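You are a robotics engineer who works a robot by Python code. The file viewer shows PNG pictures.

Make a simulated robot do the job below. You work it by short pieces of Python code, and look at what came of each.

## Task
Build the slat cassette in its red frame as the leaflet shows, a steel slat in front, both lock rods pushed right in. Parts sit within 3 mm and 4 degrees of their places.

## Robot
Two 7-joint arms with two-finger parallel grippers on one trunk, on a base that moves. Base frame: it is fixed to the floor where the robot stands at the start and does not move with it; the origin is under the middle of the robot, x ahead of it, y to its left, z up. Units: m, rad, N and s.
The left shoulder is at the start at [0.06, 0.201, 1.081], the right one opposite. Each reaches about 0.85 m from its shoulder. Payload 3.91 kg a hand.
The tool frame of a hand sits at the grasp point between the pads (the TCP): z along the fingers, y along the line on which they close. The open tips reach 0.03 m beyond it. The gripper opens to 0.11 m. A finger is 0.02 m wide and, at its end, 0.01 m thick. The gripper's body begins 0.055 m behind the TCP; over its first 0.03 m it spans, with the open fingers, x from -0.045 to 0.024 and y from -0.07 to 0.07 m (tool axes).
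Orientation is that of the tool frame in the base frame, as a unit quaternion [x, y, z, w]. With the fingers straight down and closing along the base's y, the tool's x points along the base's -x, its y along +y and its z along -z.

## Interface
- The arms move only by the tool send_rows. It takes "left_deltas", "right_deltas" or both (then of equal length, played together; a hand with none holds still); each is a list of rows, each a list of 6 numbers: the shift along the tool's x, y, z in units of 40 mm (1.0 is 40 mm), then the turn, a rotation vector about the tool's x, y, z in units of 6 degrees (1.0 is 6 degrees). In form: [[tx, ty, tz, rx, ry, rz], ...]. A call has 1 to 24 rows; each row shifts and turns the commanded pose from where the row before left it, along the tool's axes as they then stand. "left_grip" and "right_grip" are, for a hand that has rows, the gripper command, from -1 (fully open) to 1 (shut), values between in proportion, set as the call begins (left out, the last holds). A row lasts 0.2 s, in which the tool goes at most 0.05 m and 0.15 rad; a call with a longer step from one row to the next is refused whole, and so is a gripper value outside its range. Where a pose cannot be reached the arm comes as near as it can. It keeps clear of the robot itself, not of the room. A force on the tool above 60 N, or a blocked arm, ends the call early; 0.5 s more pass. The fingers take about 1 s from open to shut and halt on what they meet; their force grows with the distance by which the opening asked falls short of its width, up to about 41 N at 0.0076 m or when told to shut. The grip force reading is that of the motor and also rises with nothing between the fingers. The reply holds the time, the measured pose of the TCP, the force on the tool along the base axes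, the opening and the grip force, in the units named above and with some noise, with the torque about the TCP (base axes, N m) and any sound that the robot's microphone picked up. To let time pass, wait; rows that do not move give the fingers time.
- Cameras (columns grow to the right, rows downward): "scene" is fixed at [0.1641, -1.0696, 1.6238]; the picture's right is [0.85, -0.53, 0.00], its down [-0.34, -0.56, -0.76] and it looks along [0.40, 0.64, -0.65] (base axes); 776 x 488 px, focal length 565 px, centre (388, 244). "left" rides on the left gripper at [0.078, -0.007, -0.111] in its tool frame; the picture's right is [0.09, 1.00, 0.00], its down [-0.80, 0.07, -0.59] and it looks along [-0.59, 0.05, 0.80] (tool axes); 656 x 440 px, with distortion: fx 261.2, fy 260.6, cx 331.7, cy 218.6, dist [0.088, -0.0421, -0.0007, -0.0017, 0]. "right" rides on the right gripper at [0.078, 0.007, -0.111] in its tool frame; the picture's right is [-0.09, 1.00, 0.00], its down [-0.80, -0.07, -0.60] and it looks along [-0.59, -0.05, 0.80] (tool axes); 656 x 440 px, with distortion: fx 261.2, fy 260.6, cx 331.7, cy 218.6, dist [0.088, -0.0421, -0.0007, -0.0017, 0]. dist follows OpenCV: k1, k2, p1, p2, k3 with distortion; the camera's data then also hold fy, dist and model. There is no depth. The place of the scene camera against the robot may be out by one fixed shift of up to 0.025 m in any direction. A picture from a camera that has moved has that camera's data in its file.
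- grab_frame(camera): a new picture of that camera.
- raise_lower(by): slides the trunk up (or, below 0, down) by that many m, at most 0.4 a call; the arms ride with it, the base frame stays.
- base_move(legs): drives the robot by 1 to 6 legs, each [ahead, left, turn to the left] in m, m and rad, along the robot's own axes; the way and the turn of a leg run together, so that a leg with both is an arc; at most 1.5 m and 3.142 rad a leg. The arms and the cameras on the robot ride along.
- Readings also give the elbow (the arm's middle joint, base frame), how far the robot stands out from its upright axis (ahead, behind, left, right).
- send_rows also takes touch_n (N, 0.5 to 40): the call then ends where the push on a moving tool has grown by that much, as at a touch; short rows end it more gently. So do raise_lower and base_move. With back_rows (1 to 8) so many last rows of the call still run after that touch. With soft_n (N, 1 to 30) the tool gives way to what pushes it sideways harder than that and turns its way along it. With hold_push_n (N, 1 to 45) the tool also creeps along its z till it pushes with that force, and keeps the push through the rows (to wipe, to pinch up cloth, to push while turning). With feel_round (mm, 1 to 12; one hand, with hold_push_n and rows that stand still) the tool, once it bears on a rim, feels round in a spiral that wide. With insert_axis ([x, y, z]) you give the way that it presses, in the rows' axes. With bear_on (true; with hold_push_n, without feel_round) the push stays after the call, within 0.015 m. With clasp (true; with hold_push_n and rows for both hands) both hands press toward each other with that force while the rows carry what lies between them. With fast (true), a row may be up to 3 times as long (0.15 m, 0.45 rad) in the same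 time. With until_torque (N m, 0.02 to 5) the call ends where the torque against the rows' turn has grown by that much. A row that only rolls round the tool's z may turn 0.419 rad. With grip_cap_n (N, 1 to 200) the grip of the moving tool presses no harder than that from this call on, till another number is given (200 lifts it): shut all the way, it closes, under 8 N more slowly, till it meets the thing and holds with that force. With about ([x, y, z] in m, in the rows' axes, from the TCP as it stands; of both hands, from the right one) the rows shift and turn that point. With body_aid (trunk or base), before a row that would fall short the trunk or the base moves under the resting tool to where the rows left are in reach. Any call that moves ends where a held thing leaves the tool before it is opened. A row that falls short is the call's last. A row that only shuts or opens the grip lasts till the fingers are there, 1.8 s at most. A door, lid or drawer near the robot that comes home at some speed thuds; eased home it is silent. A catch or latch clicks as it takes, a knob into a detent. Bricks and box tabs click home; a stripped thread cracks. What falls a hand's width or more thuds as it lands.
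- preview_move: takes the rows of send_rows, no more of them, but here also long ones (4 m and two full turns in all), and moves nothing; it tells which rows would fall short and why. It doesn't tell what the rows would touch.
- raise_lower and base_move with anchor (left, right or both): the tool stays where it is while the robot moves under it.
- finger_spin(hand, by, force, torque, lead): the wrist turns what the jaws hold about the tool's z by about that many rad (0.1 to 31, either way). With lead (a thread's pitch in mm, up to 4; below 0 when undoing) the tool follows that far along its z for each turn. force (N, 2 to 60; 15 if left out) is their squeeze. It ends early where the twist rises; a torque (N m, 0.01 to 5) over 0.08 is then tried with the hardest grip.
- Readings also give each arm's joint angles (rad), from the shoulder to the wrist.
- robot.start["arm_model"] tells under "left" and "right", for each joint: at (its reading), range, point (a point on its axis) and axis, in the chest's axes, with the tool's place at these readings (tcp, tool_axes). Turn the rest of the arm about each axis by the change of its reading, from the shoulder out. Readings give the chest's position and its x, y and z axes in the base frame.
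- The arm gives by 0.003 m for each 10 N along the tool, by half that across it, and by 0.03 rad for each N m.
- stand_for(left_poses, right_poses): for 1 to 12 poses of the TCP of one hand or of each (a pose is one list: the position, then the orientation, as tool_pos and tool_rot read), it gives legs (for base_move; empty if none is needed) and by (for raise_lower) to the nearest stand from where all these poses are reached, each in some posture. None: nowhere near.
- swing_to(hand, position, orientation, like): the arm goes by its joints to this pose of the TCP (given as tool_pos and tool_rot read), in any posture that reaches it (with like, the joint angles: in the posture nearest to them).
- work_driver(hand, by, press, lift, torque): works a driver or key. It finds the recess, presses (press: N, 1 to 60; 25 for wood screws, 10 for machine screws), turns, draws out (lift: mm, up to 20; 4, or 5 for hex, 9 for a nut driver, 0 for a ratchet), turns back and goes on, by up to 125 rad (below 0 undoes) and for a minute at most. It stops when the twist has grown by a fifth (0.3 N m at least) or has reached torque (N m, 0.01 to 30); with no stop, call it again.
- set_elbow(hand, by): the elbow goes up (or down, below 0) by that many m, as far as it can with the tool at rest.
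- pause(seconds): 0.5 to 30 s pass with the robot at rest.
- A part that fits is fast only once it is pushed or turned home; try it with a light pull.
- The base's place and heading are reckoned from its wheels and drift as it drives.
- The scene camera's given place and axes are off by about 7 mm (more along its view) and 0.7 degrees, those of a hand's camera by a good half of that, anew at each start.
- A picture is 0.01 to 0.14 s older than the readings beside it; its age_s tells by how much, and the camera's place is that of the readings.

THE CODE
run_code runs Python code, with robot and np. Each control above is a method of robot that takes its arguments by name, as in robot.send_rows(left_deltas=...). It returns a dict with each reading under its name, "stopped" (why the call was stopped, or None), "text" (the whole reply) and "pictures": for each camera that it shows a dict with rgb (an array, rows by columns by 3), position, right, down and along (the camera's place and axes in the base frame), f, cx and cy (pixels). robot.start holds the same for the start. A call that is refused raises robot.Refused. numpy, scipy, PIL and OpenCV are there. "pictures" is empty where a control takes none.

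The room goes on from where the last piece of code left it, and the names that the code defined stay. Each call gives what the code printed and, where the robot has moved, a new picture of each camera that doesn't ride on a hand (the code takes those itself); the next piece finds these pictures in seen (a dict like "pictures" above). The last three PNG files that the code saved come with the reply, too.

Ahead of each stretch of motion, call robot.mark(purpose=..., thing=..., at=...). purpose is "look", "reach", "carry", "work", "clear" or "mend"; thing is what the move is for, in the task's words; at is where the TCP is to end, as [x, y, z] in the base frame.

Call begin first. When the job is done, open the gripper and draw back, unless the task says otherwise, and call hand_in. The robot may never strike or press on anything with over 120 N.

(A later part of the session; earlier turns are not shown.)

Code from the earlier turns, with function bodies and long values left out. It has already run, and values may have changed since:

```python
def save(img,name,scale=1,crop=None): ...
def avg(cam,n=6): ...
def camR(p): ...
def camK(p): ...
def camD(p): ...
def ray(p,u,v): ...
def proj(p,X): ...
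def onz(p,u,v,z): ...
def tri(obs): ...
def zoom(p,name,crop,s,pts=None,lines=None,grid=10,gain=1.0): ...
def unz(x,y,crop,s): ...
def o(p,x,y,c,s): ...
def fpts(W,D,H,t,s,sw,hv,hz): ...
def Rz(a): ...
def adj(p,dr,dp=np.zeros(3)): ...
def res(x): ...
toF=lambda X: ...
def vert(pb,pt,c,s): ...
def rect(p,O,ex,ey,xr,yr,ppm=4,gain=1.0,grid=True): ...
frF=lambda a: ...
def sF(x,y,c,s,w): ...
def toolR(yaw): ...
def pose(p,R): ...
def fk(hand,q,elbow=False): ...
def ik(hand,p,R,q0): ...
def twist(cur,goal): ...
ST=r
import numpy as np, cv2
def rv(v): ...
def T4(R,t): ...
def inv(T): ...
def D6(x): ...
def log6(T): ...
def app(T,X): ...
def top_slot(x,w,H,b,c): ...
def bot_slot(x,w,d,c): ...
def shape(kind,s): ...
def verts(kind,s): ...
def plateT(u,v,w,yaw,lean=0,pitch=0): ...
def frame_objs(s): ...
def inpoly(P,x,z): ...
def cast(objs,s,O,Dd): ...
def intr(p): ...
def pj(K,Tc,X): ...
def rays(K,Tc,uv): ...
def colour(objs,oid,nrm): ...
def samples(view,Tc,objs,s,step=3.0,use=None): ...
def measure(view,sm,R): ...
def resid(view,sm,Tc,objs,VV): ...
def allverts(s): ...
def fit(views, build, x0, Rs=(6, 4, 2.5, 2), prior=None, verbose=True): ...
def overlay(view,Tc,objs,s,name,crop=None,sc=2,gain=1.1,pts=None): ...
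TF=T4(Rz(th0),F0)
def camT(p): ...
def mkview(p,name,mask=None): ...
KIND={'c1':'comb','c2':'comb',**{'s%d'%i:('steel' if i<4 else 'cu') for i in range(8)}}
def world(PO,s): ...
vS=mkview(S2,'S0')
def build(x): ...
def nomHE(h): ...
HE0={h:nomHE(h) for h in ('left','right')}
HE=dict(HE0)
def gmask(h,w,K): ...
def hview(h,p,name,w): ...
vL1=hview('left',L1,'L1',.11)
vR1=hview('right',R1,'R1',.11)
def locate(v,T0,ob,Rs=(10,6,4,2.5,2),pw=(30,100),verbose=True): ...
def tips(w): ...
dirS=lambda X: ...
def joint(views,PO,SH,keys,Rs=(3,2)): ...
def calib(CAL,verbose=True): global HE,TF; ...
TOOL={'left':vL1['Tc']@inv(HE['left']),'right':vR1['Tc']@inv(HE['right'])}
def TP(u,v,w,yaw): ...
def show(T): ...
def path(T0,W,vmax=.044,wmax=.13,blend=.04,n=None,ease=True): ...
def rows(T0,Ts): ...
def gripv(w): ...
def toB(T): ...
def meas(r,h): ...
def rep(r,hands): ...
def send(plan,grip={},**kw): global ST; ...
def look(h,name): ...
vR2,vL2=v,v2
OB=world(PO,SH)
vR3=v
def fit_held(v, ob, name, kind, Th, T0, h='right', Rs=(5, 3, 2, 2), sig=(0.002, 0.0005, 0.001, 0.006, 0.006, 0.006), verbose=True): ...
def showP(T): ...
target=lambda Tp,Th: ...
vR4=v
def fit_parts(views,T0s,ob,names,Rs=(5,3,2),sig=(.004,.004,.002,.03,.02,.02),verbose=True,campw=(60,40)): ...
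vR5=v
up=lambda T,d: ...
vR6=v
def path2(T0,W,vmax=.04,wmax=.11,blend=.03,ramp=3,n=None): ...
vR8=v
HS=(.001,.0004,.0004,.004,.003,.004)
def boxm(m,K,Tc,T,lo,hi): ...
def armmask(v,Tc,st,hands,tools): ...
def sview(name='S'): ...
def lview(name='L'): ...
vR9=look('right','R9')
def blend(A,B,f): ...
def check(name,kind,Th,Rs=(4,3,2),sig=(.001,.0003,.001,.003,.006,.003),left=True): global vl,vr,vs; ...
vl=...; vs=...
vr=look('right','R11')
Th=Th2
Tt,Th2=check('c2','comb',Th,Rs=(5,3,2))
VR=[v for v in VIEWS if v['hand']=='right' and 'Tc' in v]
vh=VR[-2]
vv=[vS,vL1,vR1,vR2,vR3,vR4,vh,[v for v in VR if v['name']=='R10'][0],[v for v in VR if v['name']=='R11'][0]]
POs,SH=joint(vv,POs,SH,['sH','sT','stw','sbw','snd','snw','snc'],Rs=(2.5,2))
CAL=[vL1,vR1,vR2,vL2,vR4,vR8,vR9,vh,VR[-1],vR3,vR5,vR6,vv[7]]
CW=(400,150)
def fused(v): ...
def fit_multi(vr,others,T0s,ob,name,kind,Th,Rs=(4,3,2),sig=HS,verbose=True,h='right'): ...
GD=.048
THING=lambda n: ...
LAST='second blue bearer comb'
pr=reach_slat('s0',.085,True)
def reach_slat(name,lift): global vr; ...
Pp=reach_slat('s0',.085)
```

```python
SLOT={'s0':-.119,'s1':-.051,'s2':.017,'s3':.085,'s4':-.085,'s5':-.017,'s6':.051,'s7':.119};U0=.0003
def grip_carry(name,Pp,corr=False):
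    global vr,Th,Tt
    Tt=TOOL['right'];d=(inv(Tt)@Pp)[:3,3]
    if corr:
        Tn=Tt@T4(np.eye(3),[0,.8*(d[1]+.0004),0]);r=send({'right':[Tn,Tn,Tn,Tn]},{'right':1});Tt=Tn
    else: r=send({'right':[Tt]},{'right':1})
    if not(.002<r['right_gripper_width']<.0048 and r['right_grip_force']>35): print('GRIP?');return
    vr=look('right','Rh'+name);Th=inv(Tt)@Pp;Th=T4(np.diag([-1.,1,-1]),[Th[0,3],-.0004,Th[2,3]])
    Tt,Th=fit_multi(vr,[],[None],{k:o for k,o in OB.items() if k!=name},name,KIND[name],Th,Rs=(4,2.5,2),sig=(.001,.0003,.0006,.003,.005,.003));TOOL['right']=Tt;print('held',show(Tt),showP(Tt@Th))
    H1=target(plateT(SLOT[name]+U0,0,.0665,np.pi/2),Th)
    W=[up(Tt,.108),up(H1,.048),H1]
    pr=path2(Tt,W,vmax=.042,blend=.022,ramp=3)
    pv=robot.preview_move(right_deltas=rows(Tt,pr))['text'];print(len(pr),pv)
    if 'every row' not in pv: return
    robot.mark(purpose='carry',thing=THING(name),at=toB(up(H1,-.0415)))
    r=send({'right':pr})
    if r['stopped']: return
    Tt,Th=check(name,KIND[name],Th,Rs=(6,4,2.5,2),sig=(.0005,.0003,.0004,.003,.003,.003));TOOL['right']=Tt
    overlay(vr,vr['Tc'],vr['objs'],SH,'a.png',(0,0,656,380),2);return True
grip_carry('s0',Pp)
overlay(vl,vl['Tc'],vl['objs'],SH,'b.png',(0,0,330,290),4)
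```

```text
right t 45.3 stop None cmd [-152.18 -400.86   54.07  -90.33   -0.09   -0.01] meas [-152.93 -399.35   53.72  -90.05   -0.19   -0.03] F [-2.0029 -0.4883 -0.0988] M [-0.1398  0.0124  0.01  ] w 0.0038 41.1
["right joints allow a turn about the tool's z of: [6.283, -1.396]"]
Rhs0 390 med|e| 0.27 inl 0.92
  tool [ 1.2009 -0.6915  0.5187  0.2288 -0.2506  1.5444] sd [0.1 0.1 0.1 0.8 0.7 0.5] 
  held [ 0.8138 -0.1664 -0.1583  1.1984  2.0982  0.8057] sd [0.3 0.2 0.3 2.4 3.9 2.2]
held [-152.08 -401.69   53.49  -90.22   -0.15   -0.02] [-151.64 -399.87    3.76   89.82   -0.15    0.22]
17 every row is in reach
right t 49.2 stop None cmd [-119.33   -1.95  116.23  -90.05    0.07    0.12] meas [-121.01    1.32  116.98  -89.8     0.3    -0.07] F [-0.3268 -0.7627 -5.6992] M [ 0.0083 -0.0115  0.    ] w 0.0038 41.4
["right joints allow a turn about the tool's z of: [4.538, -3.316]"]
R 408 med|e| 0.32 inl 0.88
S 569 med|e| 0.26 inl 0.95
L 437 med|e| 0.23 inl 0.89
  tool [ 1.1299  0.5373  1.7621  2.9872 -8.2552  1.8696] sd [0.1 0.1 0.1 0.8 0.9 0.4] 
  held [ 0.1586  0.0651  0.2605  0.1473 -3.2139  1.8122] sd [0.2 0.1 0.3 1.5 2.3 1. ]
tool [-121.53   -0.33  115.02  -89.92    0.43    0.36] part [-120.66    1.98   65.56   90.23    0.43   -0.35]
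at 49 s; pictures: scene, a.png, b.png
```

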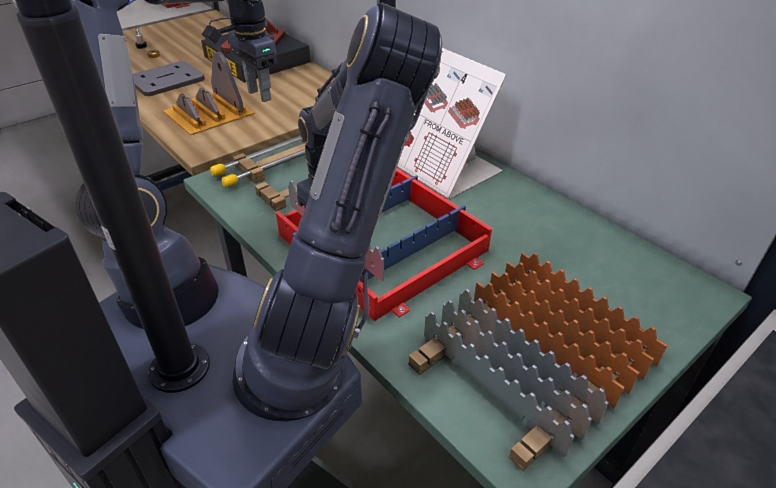

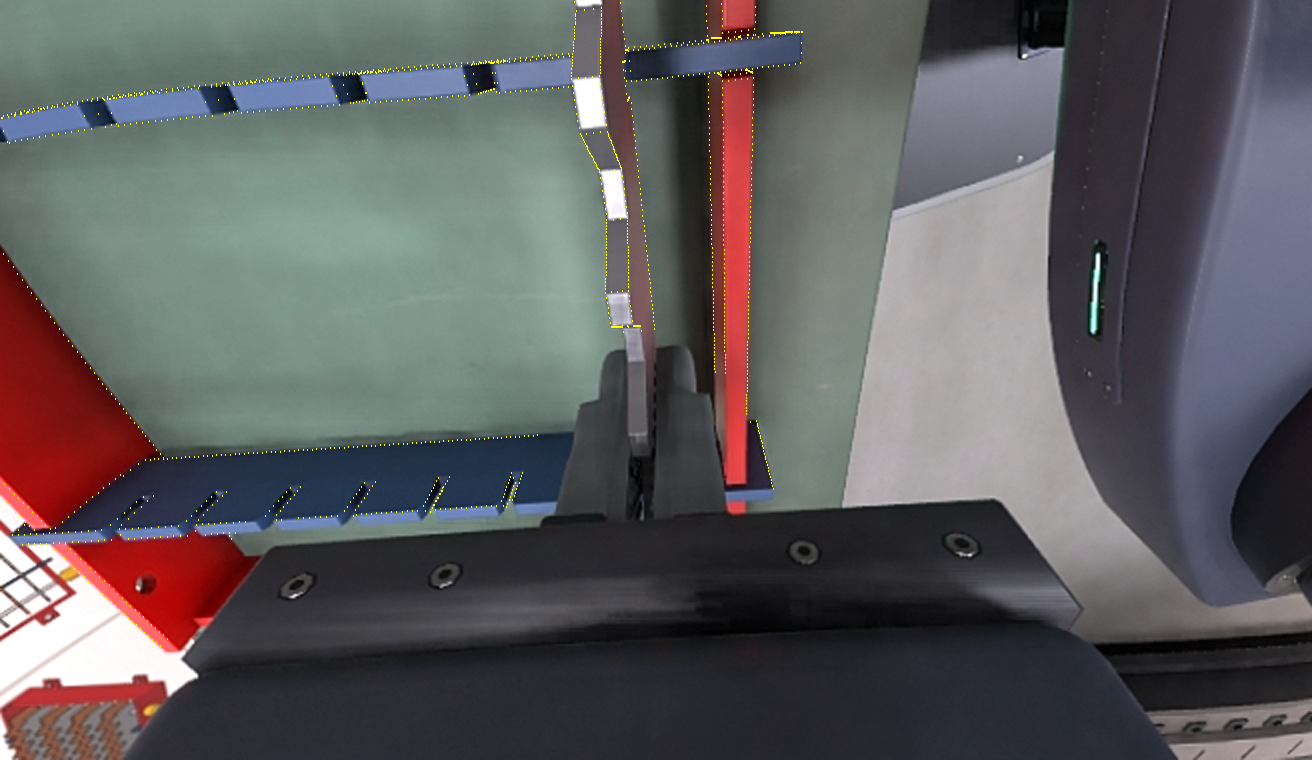

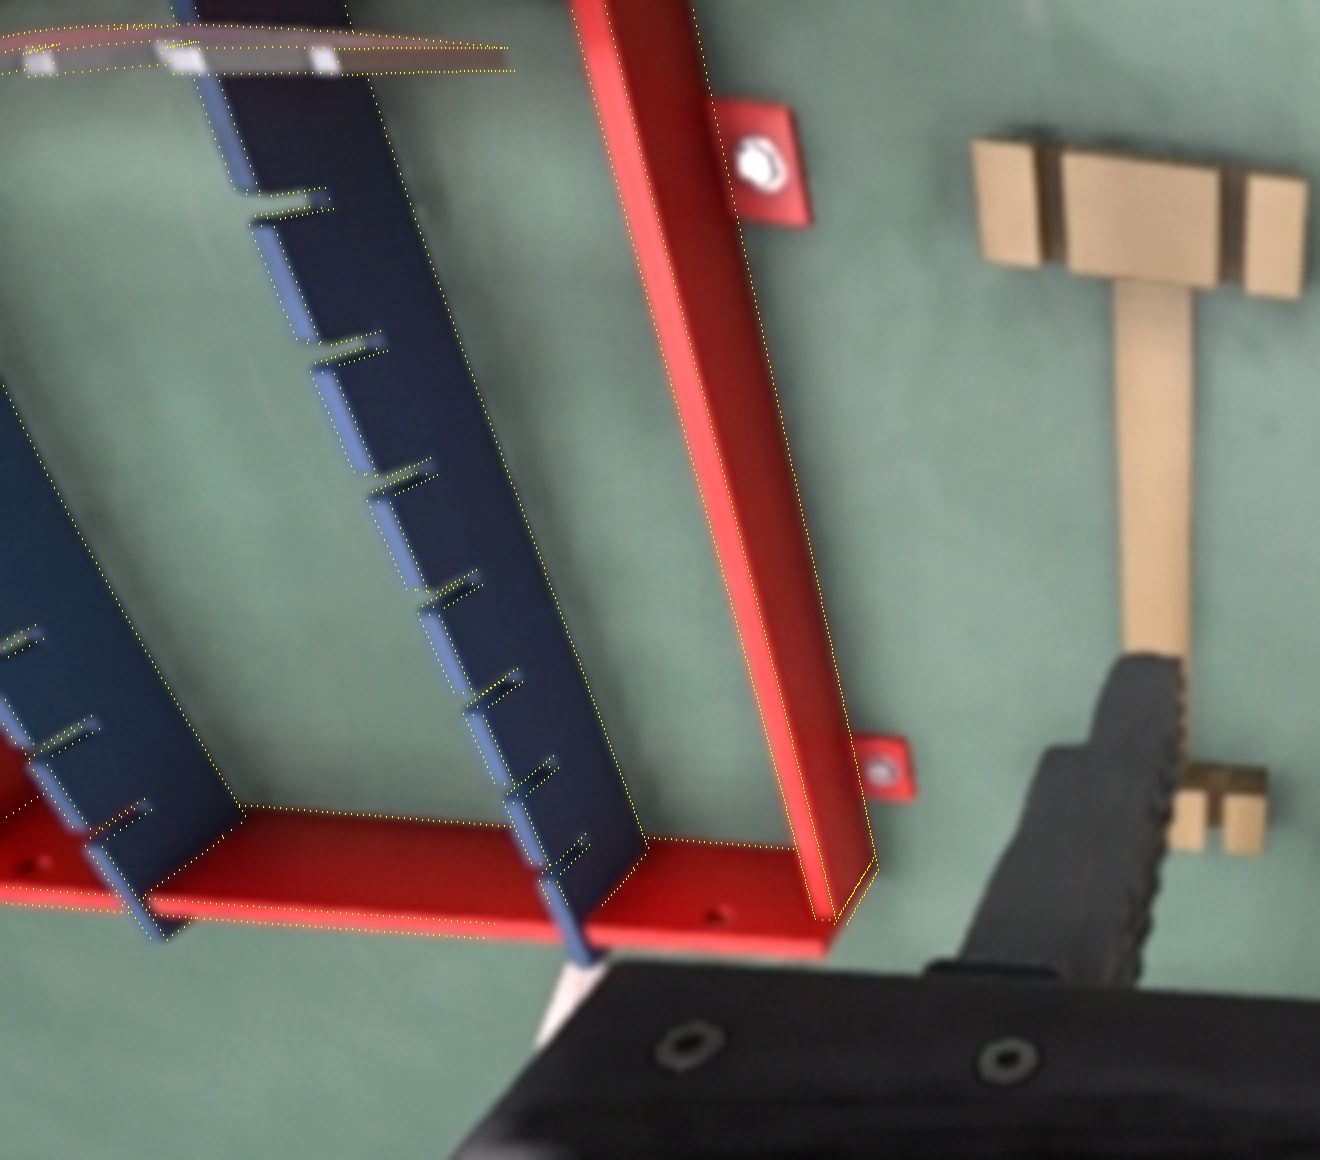

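```python
TS=vS['Tc'].copy()
def joint2(views,ob,names,keys,Rs=(3,2,2),sig=(.001,.001,.002,.02,.005,.005)):
    global SH
    T0=[v['Tc'].copy() for v in views];n=6*len(views);m=n+6*len(names);S0_=dict(SH)
    def build(x):
        s=dict(S0_);s.update({k:S0_[k]+x[m+i]*1000 for i,k in enumerate(keys)});o2={**ob,**frame_objs(s)}
        for i,k in enumerate(names): o2[k]=(ob[k][0],ob[k][1]@D6(x[n+6*i:n+6*i+6]))
        return [(T0[i]@D6(x[6*i:6*i+6]),o2) for i in range(len(views))],s
    w=np.r_[np.tile([100]*3+[50]*3,len(views)),np.tile(.5/np.array(sig),len(names)),[500]*len(keys)]
    x,sd=fit(views,build,np.zeros(m+len(keys)),Rs=Rs,prior=lambda x:x*w);vs_,s=build(x);o2=vs_[0][1]
    for i,k in enumerate(names): print(k,showP(o2[k][1]),'sd',(sd[n+6*i:n+6*i+6]*1000).round(1))
    print({k:round(float(s[k]),2) for k in keys});return o2,s
vs['Tc']=TS.copy()
o2,s2=joint2([vr,vs,vl],vr['objs'],['c1','c2','s0'],['H','cH','cw','cc','cb','cL','Hs'])
print(show(vr['Tc']@inv(HE['right'])),log6(inv(TS)@vs['Tc']))
overlay(vr,vr['Tc'],o2,s2,'a.png',(200,0,420,110),7)
```

```text
R 506 med|e| 0.17 inl 0.91
S 573 med|e| 0.24 inl 0.96
L 447 med|e| 0.14 inl 0.97
c1 [ 0.75 74.9   9.4  -0.04  0.12 -0.26] sd [0.1 0.2 0.3 2.6 1.6 1. ]
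c2 [  0.49 -75.11   9.4   -0.15  -0.04   0.11] sd [0.2 0.1 0.3 2.5 2.  0.8]
s0 [-120.51    2.77   67.02   90.14    0.57   -0.19] sd [0.3 0.2 0.5 2.7 3.2 1.4]
{'H': 59.44, 'cH': 51.51, 'cw': 5.45, 'cc': 1.16, 'cb': 29.34, 'cL': 331.92, 'Hs': 43.75}
[-121.33    0.28  116.06  -89.93    0.35   -0.05] [-0.0015 -0.0002  0.0008 -0.0004  0.0016 -0.0006]
at 49 s; pictures: a.png
```

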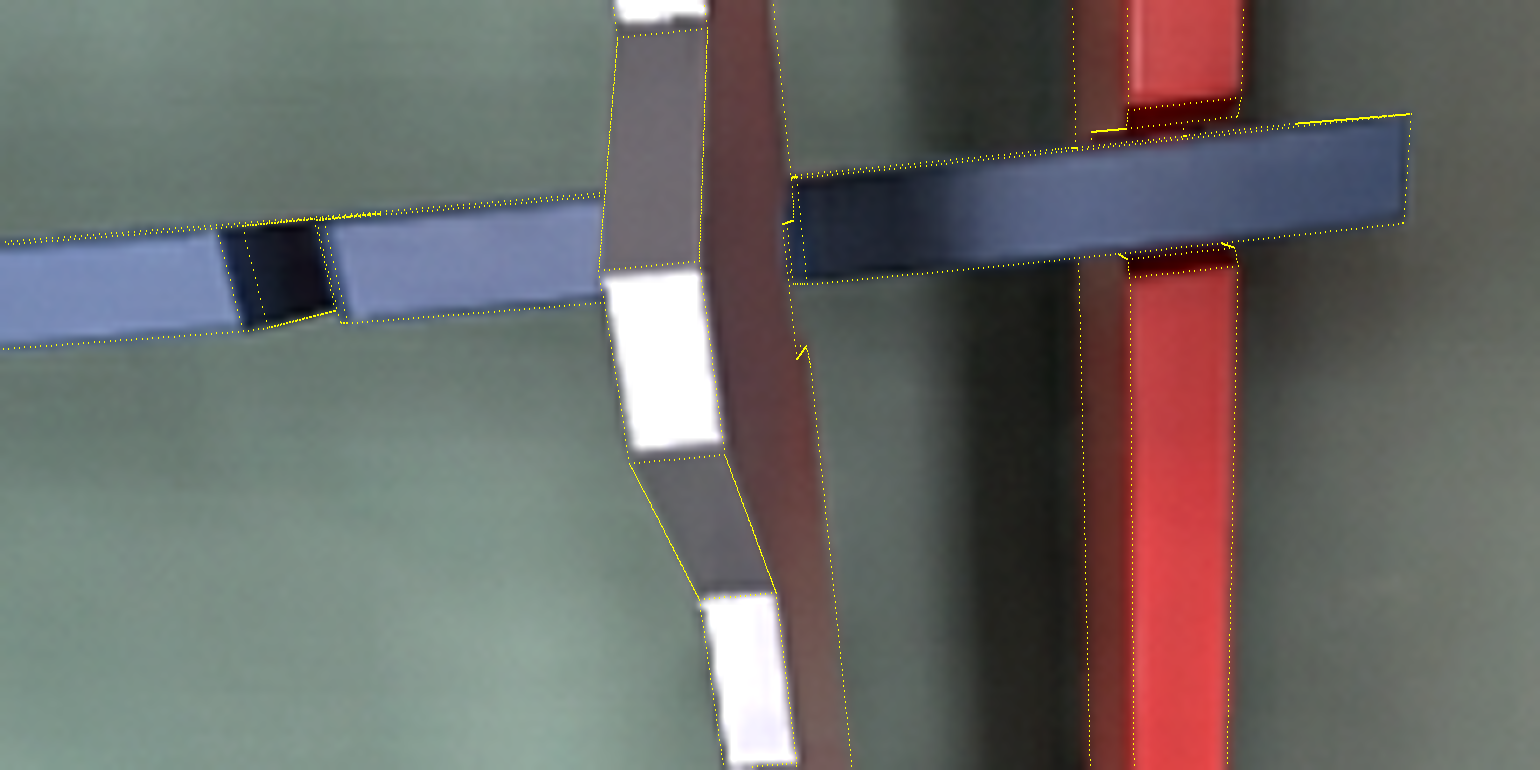

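```python
SH=dict(s2);SH['stw']=6.1;SH['cw']=5.2;SH['cc']=1.3;TS=vs['Tc'].copy()
OB.update(frame_objs(SH));OB['c1']=('comb',plateT(.0007,.0749,.0094,0));OB['c2']=('comb',plateT(.0005,-.0751,.0094,0));U0=.0006
Tt,Th=check('s0','steel',Th,Rs=(3,2),sig=(.0005,.0003,.0006,.003,.003,.003));TOOL['right']=Tt
def insert(name,gain=.85):
    global Tt,Th,LAST
    Tt=TOOL['right'];z0=(Tt@Th)[2,3]
    aim=blend(Tt,target(plateT(SLOT[name]+U0,-.0001,z0,np.pi/2),Th),gain)
    pr=[up(aim,z-z0) for z in (.0645,.061,.056,.051,.046,.041,.036,.032,.028,.025,.023,.021,.019,.017)]
    r=send({'right':pr},touch_n=9)
    Tt,Th=check(name,KIND[name],Th,Rs=(5,3,2),sig=(.0007,.0003,.0007,.003,.006,.003));TOOL['right']=Tt;LAST=THING(name)
    P=Tt@Th;ok=P[2,3]<.0275 and abs(P[2,0])<.015;print('SEATED' if ok else 'NOT SEATED')
    if ok: OB[name]=(KIND[name],plateT(P[0,3],P[1,3],.025,np.pi/2))
    overlay(vl,vl['Tc'],vl['objs'],SH,'b.png',(0,0,330,290),3)
    return ok
insert('s0');overlay(vr,vr['Tc'],vr['objs'],SH,'a.png',(0,0,656,380),2);
```

```text
R 429 med|e| 0.16 inl 0.93
S 565 med|e| 0.25 inl 0.96
L 444 med|e| 0.17 inl 0.96
  tool [ 0.6708  0.2859  0.6359  0.9684 -1.5772  2.1392] sd [0.1 0.1 0.1 0.6 0.7 0.3] 
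  held [ 0.1196  0.0251  0.7669  0.6423 -3.8446 -0.7938] sd [0.2 0.1 0.3 1.6 2.1 0.9]
tool [-121.28    0.13  116.14  -89.94    0.31   -0.02] part [-120.54    2.23   67.44   90.17    0.26   -0.2 ]
right t 52.5 stop stopped in row 14 (right hand): the force on the tool changed by as much as was asked; the commanded pose now lies on the row's line, as far along as the tool got cmd [-119.34   -0.82   71.08  -90.05    0.05   -0.13] meas [-119.34   -0.82   71.08  -90.05    0.05   -0.13] F [-0.693   0.1076 -4.3998] M [ 0.1181  0.0418 -0.0201] w 0.0038 41.0
["right joints allow a turn about the tool's z of: [4.712, -3.316]", "stopped in row 14 (right hand): the force on the tool changed by as much as was asked; the commanded pose now lies on the row's line, as far along as the tool got"]
R 441 med|e| 0.22 inl 0.86
S 575 med|e| 0.25 inl 0.95
L 445 med|e| 0.16 inl 0.98
  tool [ 1.548  -0.2991 -1.182  -0.0135 -3.8473  0.919 ] sd [0.  0.  0.1 0.7 0.7 0.3] 
  held [-0.0366  0.0735 -0.2202  0.445   1.7879  0.3902] sd [0.2 0.1 0.2 2.  2.8 0.9]
tool [-118.69   -2.09   72.08  -90.07    0.08    0.1 ] part [-118.22    0.08   23.16   90.06    0.28    0.05]
SEATED
at 52 s; pictures: scene, b.png, a.png
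```

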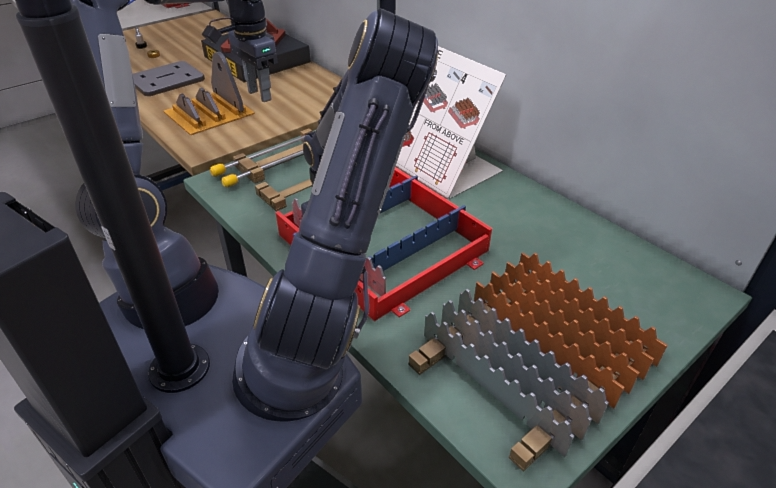

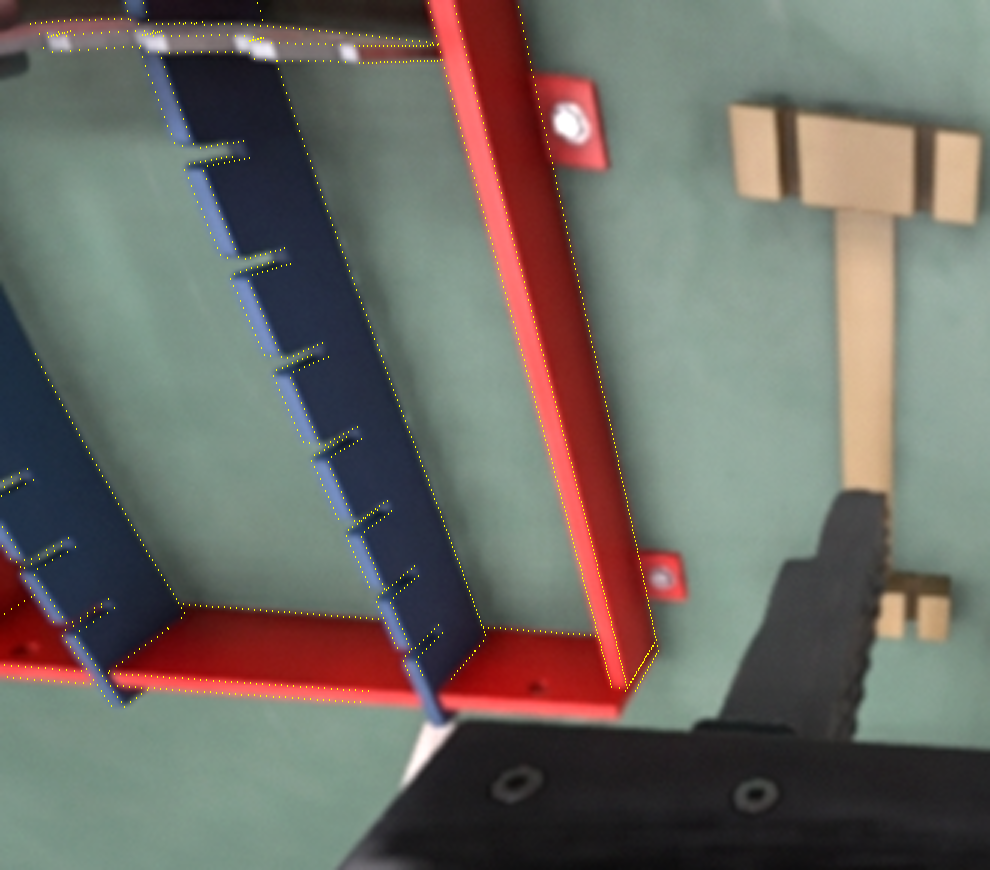

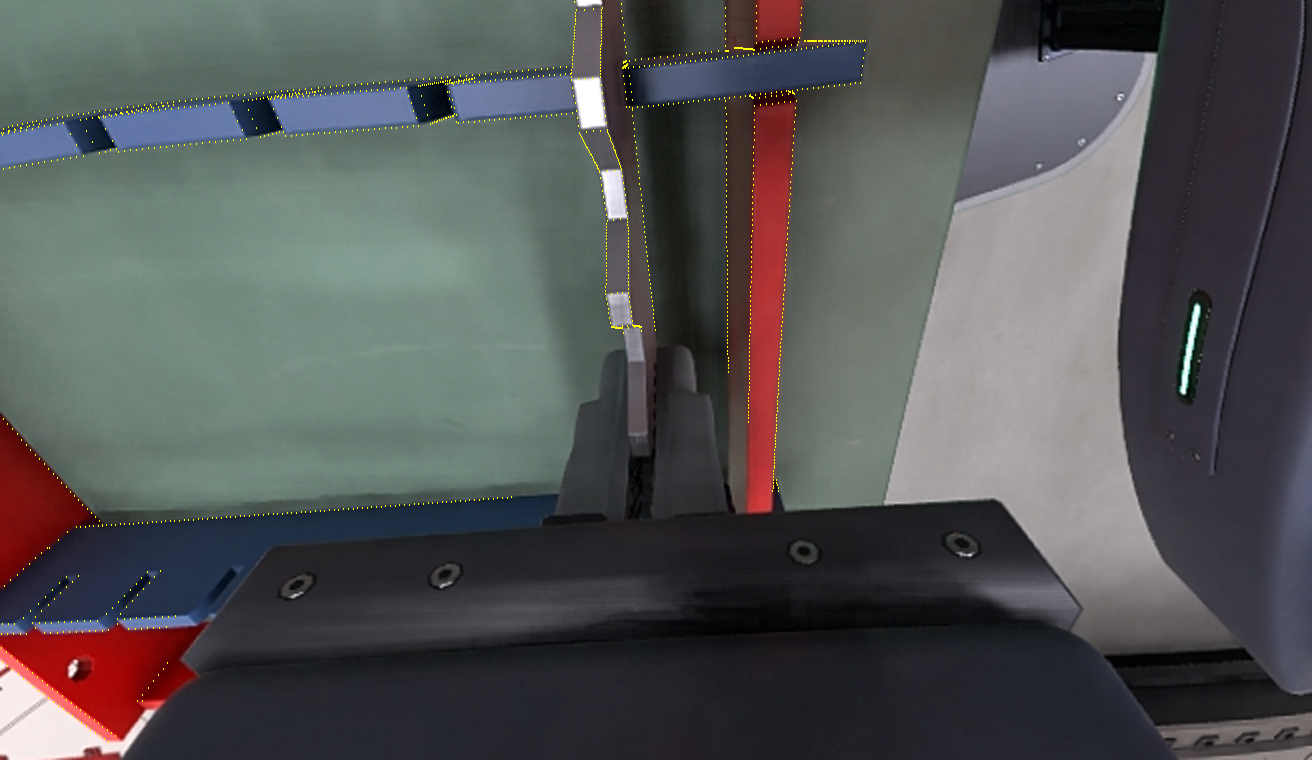

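```python
WS=.0233
OB['s0']=('steel',plateT(-.1183,0,WS,np.pi/2))
def insert(name,gain=.85):
    global Tt,Th,LAST
    Tt=TOOL['right'];z0=(Tt@Th)[2,3]
    aim=blend(Tt,target(plateT(SLOT[name]+U0,-.0001,z0,np.pi/2),Th),gain)
    pr=[up(aim,z-z0) for z in (.0645,.0605,.0555,.0505,.0455,.0405,.0355,.031,.027,.024,.0215,.019,.0165,.014)]
    r=send({'right':pr},touch_n=9)
    Tt,Th=check(name,KIND[name],Th,Rs=(5,3,2),sig=(.0007,.0003,.0007,.003,.006,.003));TOOL['right']=Tt;LAST=THING(name)
    P=Tt@Th;ok=P[2,3]<.0252 and abs(P[2,0])<.012;print('SEATED' if ok else 'NOT SEATED')
    if ok: OB[name]=(KIND[name],plateT(P[0,3],P[1,3],WS,np.pi/2))
    overlay(vl,vl['Tc'],vl['objs'],SH,'b.png',(0,0,330,290),3)
    return ok
Pp=reach_slat('s1',.075)
```

```text
15 every row is in reach
right t 53.0 stop None cmd [-118.69   -2.09   72.08  -90.07    0.08    0.1 ] meas [-119.08   -0.45   70.58  -90.05    0.12   -0.22] F [ 0.624   0.1019 -0.4003] M [-0.0264  0.0245 -0.01  ] w 0.0196 0.0
["right joints allow a turn about the tool's z of: [4.712, -3.316]"]
right t 56.4 stop None cmd [-110.85 -400.     53.08  -90.      0.      0.  ] meas [-111.75 -398.98   54.4   -90.05    0.05   -0.13] F [ 0.0633  0.3946 -0.4003] M [ 0.0229  0.0166 -0.    ] w 0.0196 0.1
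["right joints allow a turn about the tool's z of: [6.109, -1.571]"]
Rgs1 402 med|e| 0.23 inl 0.93
s1 [-110.29 -399.9     4.5    89.93    0.04    0.48] sd [0.2 0.3 0.3 4.6 2.6 1.6]
tool [-110.9  -400.83   53.33  -90.     -0.02   -0.  ] part in tool [-0.9322 -0.628  48.8359]
at 56 s; pictures: scene, a.png
```

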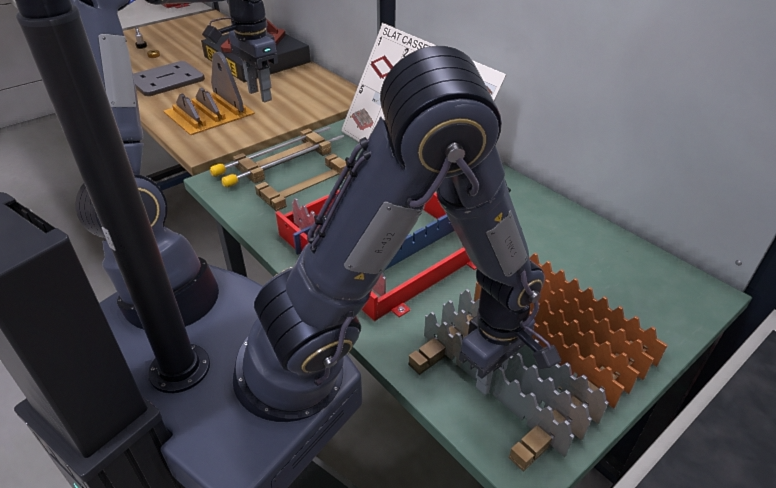

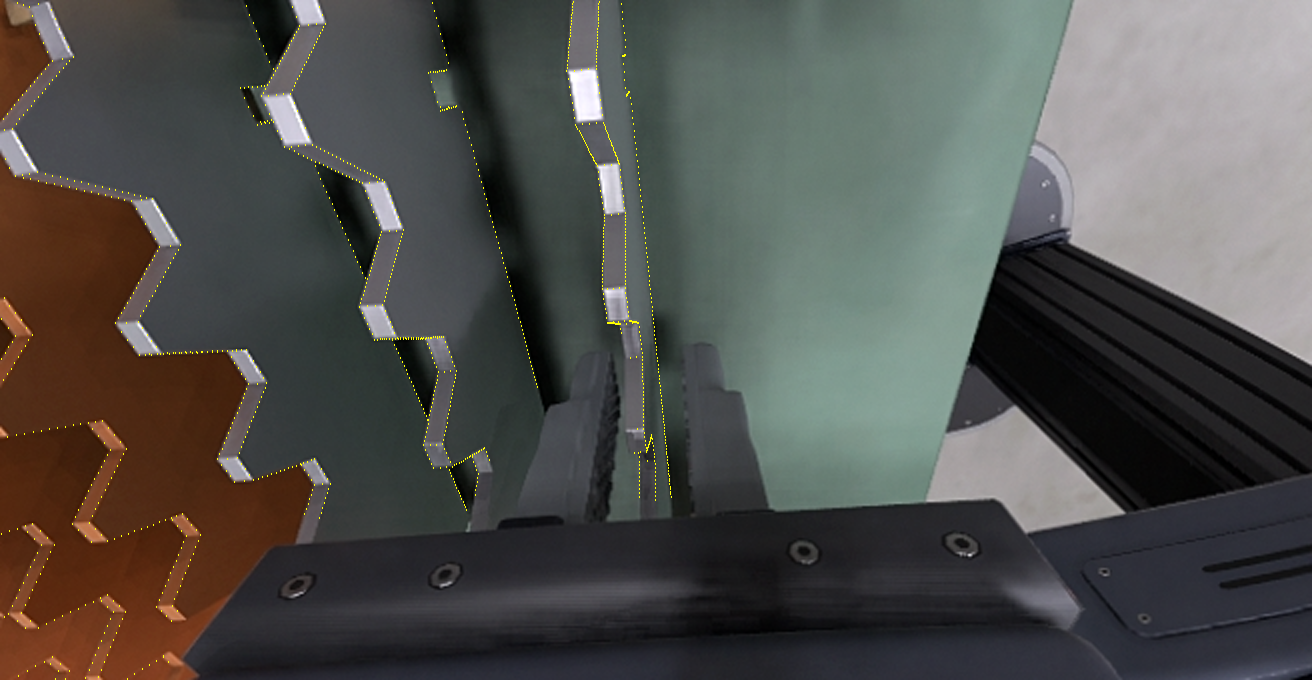

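```python
grip_carry('s1',Pp)
```

```text
right t 57.4 stop None cmd [-110.9  -400.83   53.33  -90.     -0.02   -0.  ] meas [-112.34 -399.5    54.7   -90.05    0.05   -0.13] F [ 1.1093 -1.2916  1.0006] M [0.0328 0.015  0.01  ] w 0.0038 40.7
["right joints allow a turn about the tool's z of: [6.109, -1.571]"]
Rhs1 376 med|e| 0.22 inl 0.97
  tool [ 0.8539 -1.2504  0.2429 -0.5284 -1.1718 -0.2972] sd [0.  0.1 0.1 0.7 0.7 0.4] 
  held [-0.605  -0.0533 -0.8836  0.4756 -3.7793  0.4493] sd [0.3 0.2 0.3 2.5 3.7 2.3]
held [-110.78 -400.06   54.14  -90.04    0.01   -0.04] [-110.32 -399.77    4.42   89.99    0.17    0.02]
17 every row is in reach
right t 61.3 stop None cmd [-50.88  -0.14 116.22 -90.03   0.03  -0.22] meas [-52.17   2.4  115.65 -90.12  -0.05  -0.37] F [-0.6586 -0.305  -6.5995] M [ 0.0063  0.0395 -0.01  ] w 0.0038 41.1
["right joints allow a turn about the tool's z of: [4.712, -2.967]"]
R 634 med|e| 0.23 inl 0.93
S 518 med|e| 0.26 inl 0.95
L 459 med|e| 0.18 inl 0.97
  tool [ 1.0518 -0.7676 -0.6921  0.3274 -0.639   1.7554] sd [0.  0.1 0.1 0.4 0.6 0.2] 
  held [-0.0461 -0.043   0.0165 -1.4813  0.0659  3.2564] sd [0.2 0.1 0.2 1.1 1.9 0.9]
tool [-51.71   0.91 115.91 -90.24  -0.12  -0.34] part [-51.32   0.89  66.2   89.98  -0.13   0.07]
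at 61 s; pictures: scene, a.png
```

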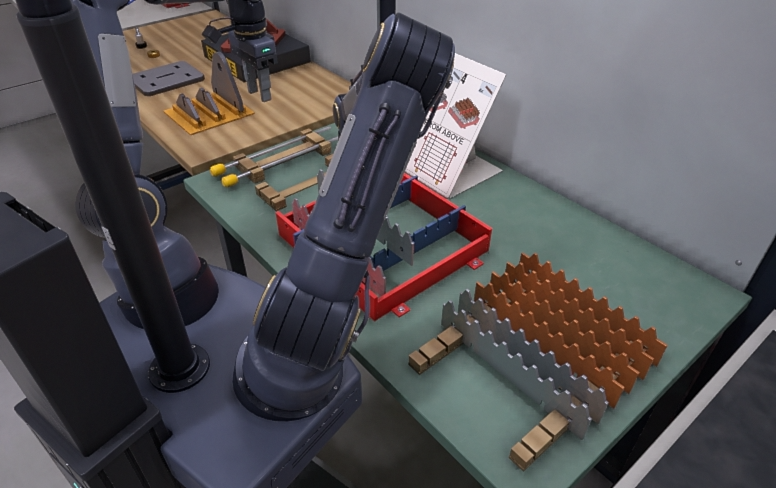

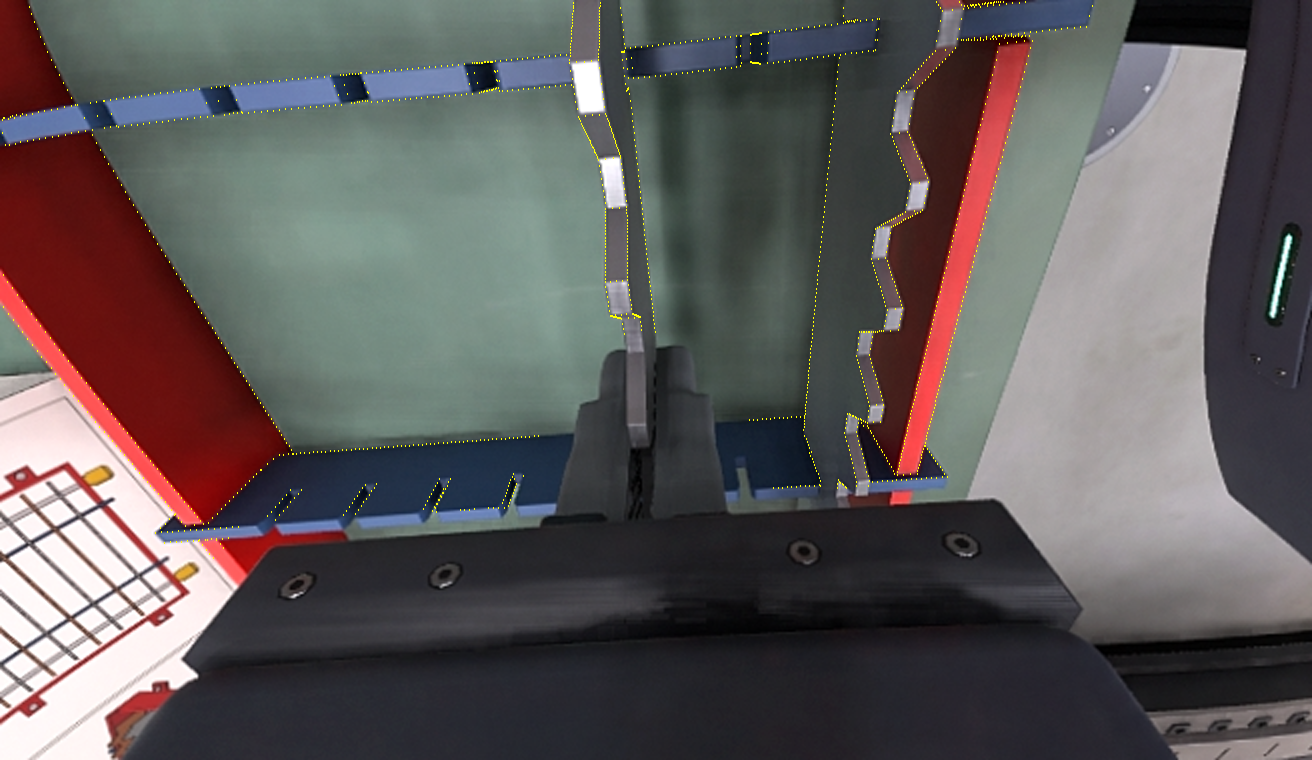

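```python
if insert('s1'): Pp=reach_slat('s2',.075)
```

```text
right t 64.3 stop stopped in row 13 (right hand): the force on the tool changed by as much as was asked; the commanded pose now lies on the row's line, as far along as the tool got cmd [-50.67   2.33  74.05 -90.12  -0.27  -0.11] meas [-50.67   2.33  74.05 -90.12  -0.27  -0.11] F [-2.5281  1.9221 -4.1005] M [ 0.0277  0.0462 -0.    ] w 0.0038 41.4
["right joints allow a turn about the tool's z of: [4.712, -2.967]", "stopped in row 13 (right hand): the force on the tool changed by as much as was asked; the commanded pose now lies on the row's line, as far along as the tool got"]
R 600 med|e| 0.33 inl 0.80
S 522 med|e| 0.26 inl 0.95
L 381 med|e| 0.16 inl 0.97
  tool [ 1.977  -0.5973  0.3852 -2.1718 -4.385   1.2882] sd [0.  0.  0.  0.4 0.5 0.2] 
  held [ 0.0448  0.0412 -0.2729  0.1649  0.3618  1.2691] sd [0.2 0.1 0.2 2.1 2.5 0.9]
tool [-50.32  -0.55  73.24 -90.19  -0.42   0.13] part [-50.23  -0.11  23.26  90.09   0.32   0.38]
SEATED
16 every row is in reach
right t 65.2 stop None cmd [-50.32  -0.55  73.24 -90.19  -0.42   0.13] meas [-49.85  -0.14  73.65 -90.05   0.02  -0.46] F [0.0795 0.4939 0.2996] M [ 0.0083 -0.0115 -0.03  ] w 0.0197 0.1
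["right joints allow a turn about the tool's z of: [4.712, -2.967]"]
right t 68.8 stop None cmd [ -67.84 -400.05   53.08  -90.      0.      0.  ] meas [ -66.56 -400.78   57.58  -90.13    0.27   -0.4 ] F [-0.2486  0.3437 -0.1002] M [-0.0083  0.0115 -0.01  ] w 0.0197 0.1
["right joints allow a turn about the tool's z of: [6.109, -1.571]"]
Rgs2 401 med|e| 0.23 inl 0.92
s2 [ -67.85 -400.1     4.79   90.      0.04   -0.15] sd [0.2 0.3 0.2 5.2 2.7 1.8]
tool [ -65.67 -402.45   57.12  -90.07    0.17   -0.41] part in tool [-2.7167  2.3455 52.308 ]
at 69 s; pictures: scene, b.png, a.png
```

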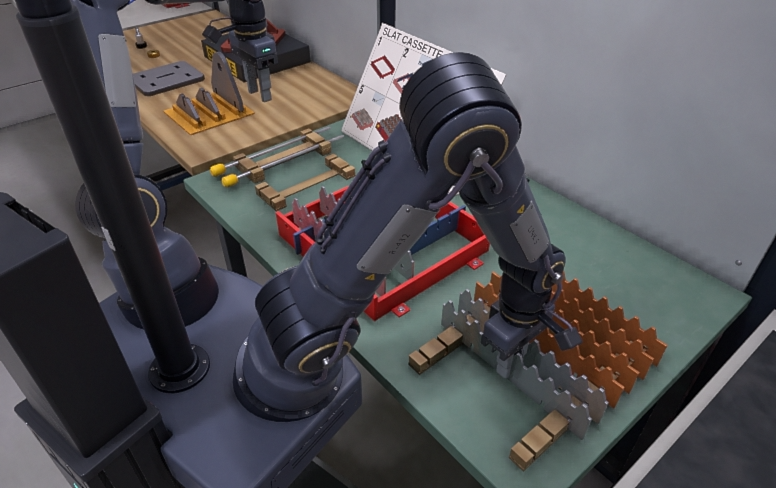

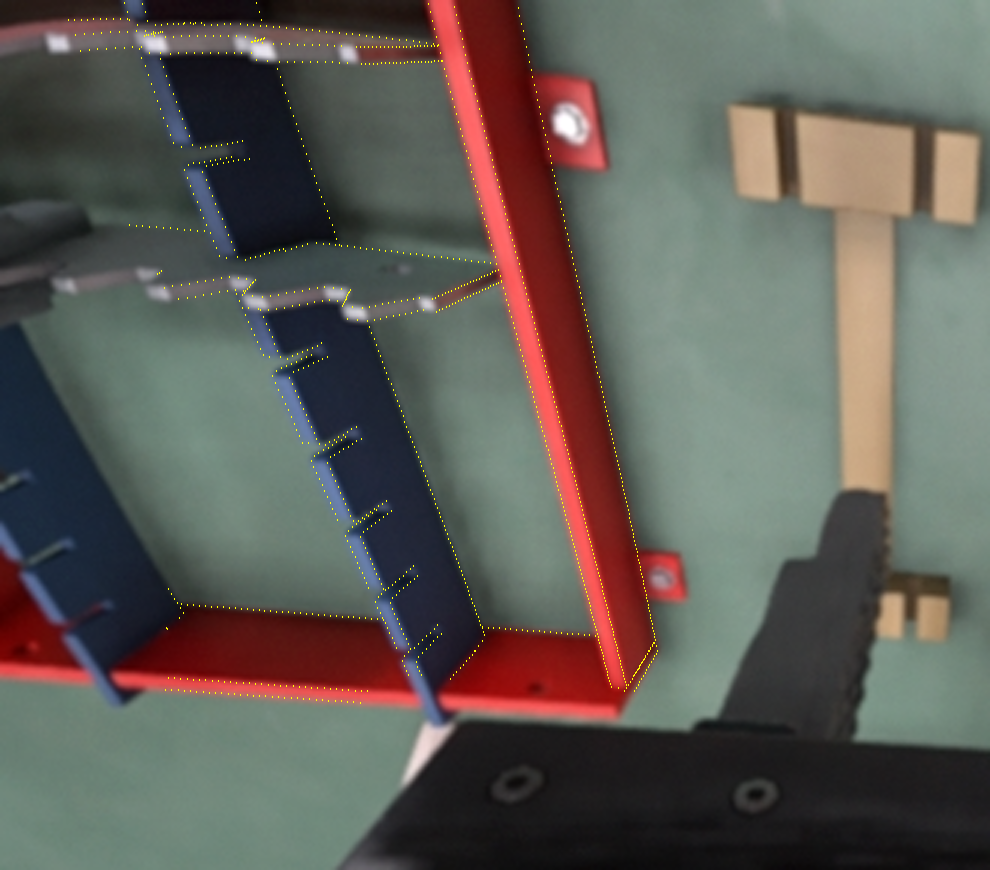

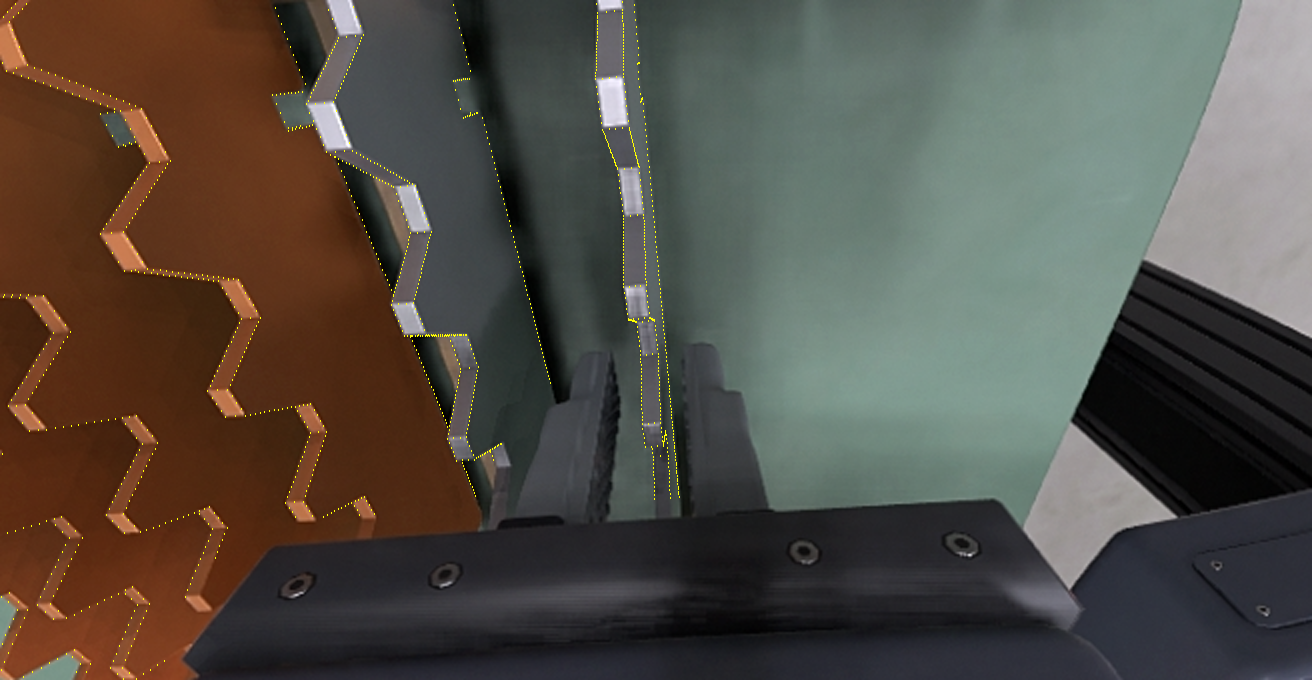

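```python
def grip_carry(name,Pp):
    global vr,Th,Tt
    Tt=TOOL['right'];d=(inv(Tt)@Pp@np.array([0,0,.035,1]))[:3]
    if abs(d[1]+.0004)>.0013:
        Tn=blend(Tt,TP(Pp[0,3]-.0004,Pp[1,3],Pp[2,3]+GD,-np.pi/2),.85);r=send({'right':[Tn]});Tt=Tn
    r=send({'right':[Tt]},{'right':1})
    if not(.002<r['right_gripper_width']<.0048 and r['right_grip_force']>35): print('GRIP?');return
    vr=look('right','Rh'+name);Th=inv(Tt)@Pp;Th=T4(np.diag([-1.,1,-1])@rv([0,0,.003]),[Th[0,3],-.0004,Th[2,3]])
    Tt,Th=fit_multi(vr,[],[None],{k:o for k,o in OB.items() if k!=name},name,KIND[name],Th,Rs=(4,2.5,2),sig=(.001,.0003,.0008,.003,.005,.003));print('held',show(Tt),showP(Tt@Th))
    Tt=blend(Tt,fused(vr),.3);TOOL['right']=Tt
    H1=target(plateT(SLOT[name]+U0+.0007,-.001,.0665,np.pi/2),Th)
    W=[up(Tt,.110),up(H1,.050),H1]
    pr=path2(Tt,W,vmax=.042,blend=.02,ramp=3)
    pv=robot.preview_move(right_deltas=rows(Tt,pr))['text'];print(len(pr),pv)
    if 'every row' not in pv: return
    robot.mark(purpose='carry',thing=THING(name),at=toB(up(H1,-.043)))
    r=send({'right':pr})
    if r['stopped']: return
    Tt,Th=check(name,KIND[name],Th,Rs=(7,4,2.5,2),sig=(.0005,.0003,.0004,.003,.003,.003));TOOL['right']=Tt
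    overlay(vr,vr['Tc'],vr['objs'],SH,'a.png',(0,0,656,380),2);return True
def reach_slat(name,lift):
    global vr
    Tt=TOOL['right'];P=OB[name][1];G=TP(P[0,3]-.0004,P[1,3],P[2,3]+GD,-np.pi/2)
    robot.mark(purpose='clear',thing=LAST,at=toB(up(Tt,lift)))
    r=send({'right':[Tt]},{'right':gripv(.02)})
    v=look('right','Ro');locate(v,fused(v)@HE['right'],OB,Rs=(4,2.5,2),pw=(400,500),verbose=False);Tt=blend(v['Tc']@inv(HE['right']),fused(v),.4);TOOL['right']=Tt;print('free',show(Tt))
    W=[up(Tt,lift),up(G,.098),up(G,.066)]
    pr=path2(Tt,W,vmax=.046,wmax=.135,blend=.02,ramp=1)+[up(G,.042),up(G,.016),G]
    pv=robot.preview_move(right_deltas=rows(Tt,pr))['text'];print(len(pr),pv)
    if 'every row' not in pv: return None
    robot.mark(purpose='reach',thing=THING(name),at=toB(G))
    r=send({'right':pr});vr=look('right','Rg'+name)
    o2=fit_parts([vr],[fused(vr)@HE['right']],OB,[name],Rs=(8,5,3,2),sig=(.001,.001,.0005,.01,.003,.003),campw=CW)
    TOOL['right']=vr['Tc']@inv(HE['right']);print('tool',show(TOOL['right']),'part in tool',(inv(TOOL['right'])@o2[name][1])[:3,3]*1000);overlay(vr,vr['Tc'],o2,SH,'a.png',(0,0,656,340),2)
    return o2[name][1]
grip_carry('s2',Pp)
```

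```text
right t 69.6 stop None cmd [ -67.86 -400.46   53.44  -90.01    0.03   -0.06] meas [ -68.15 -399.92   53.28  -89.73    0.31    0.09] F [-0.7585  0.3236 -0.9999] M [-0.028   0.0146 -0.    ] w 0.0197 0.1
["right joints allow a turn about the tool's z of: [6.109, -1.571]"]
right t 70.3 stop None cmd [ -67.86 -400.46   53.44  -90.01    0.03   -0.06] meas [ -68.54 -398.54   53.68  -89.96    0.15    0.1 ] F [-0.8059  0.028  -0.2997] M [ 0.0375  0.0445 -0.1101] w 0.0039 41.2
["right joints allow a turn about the tool's z of: [6.109, -1.571]"]
Rhs2 366 med|e| 0.23 inl 0.92
  tool [ 1.7983 -0.8223  1.2479 -0.8507 -0.7786 -0.1947] sd [0.  0.1 0.1 0.7 0.7 0.4] 
  held [ 0.7103 -0.0162 -0.0719  0.0122  0.522   0.0909] sd [0.3 0.2 0.3 2.5 3.8 2.2]
held [ -68.14 -401.12   53.07  -89.91    0.06    0.17] [ -67.67 -399.86    4.35   90.27    0.14   -0.06]
17 every row is in reach
right t 74.1 stop None cmd [ 17.88  -2.14 115.22 -90.18   0.     0.03] meas [ 18.2    1.01 112.12 -89.89   0.04  -0.29] F [ 0.2146 -0.5456 -5.2997] M [-0.0067  0.0213 -0.    ] w 0.0039 40.8
["right joints allow a turn about the tool's z of: [4.712, -2.793]"]
R 837 med|e| 0.22 inl 0.84
S 458 med|e| 0.26 inl 0.95
L 452 med|e| 0.19 inl 0.95
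  tool [ 0.4593  0.3361  0.6586  0.8587 -1.0322  2.3427] sd [0.  0.  0.  0.3 0.5 0.2] 
  held [ 0.0063 -0.055   0.5183 -0.988  -1.8468  1.231 ] sd [0.2 0.1 0.2 1.5 2.  1. ]
tool [ 17.68   0.43 111.71 -90.04   0.12  -0.23] part [18.25  1.35 63.51 90.21 -0.15 -0.18]
at 74 s; pictures: scene, a.png
```

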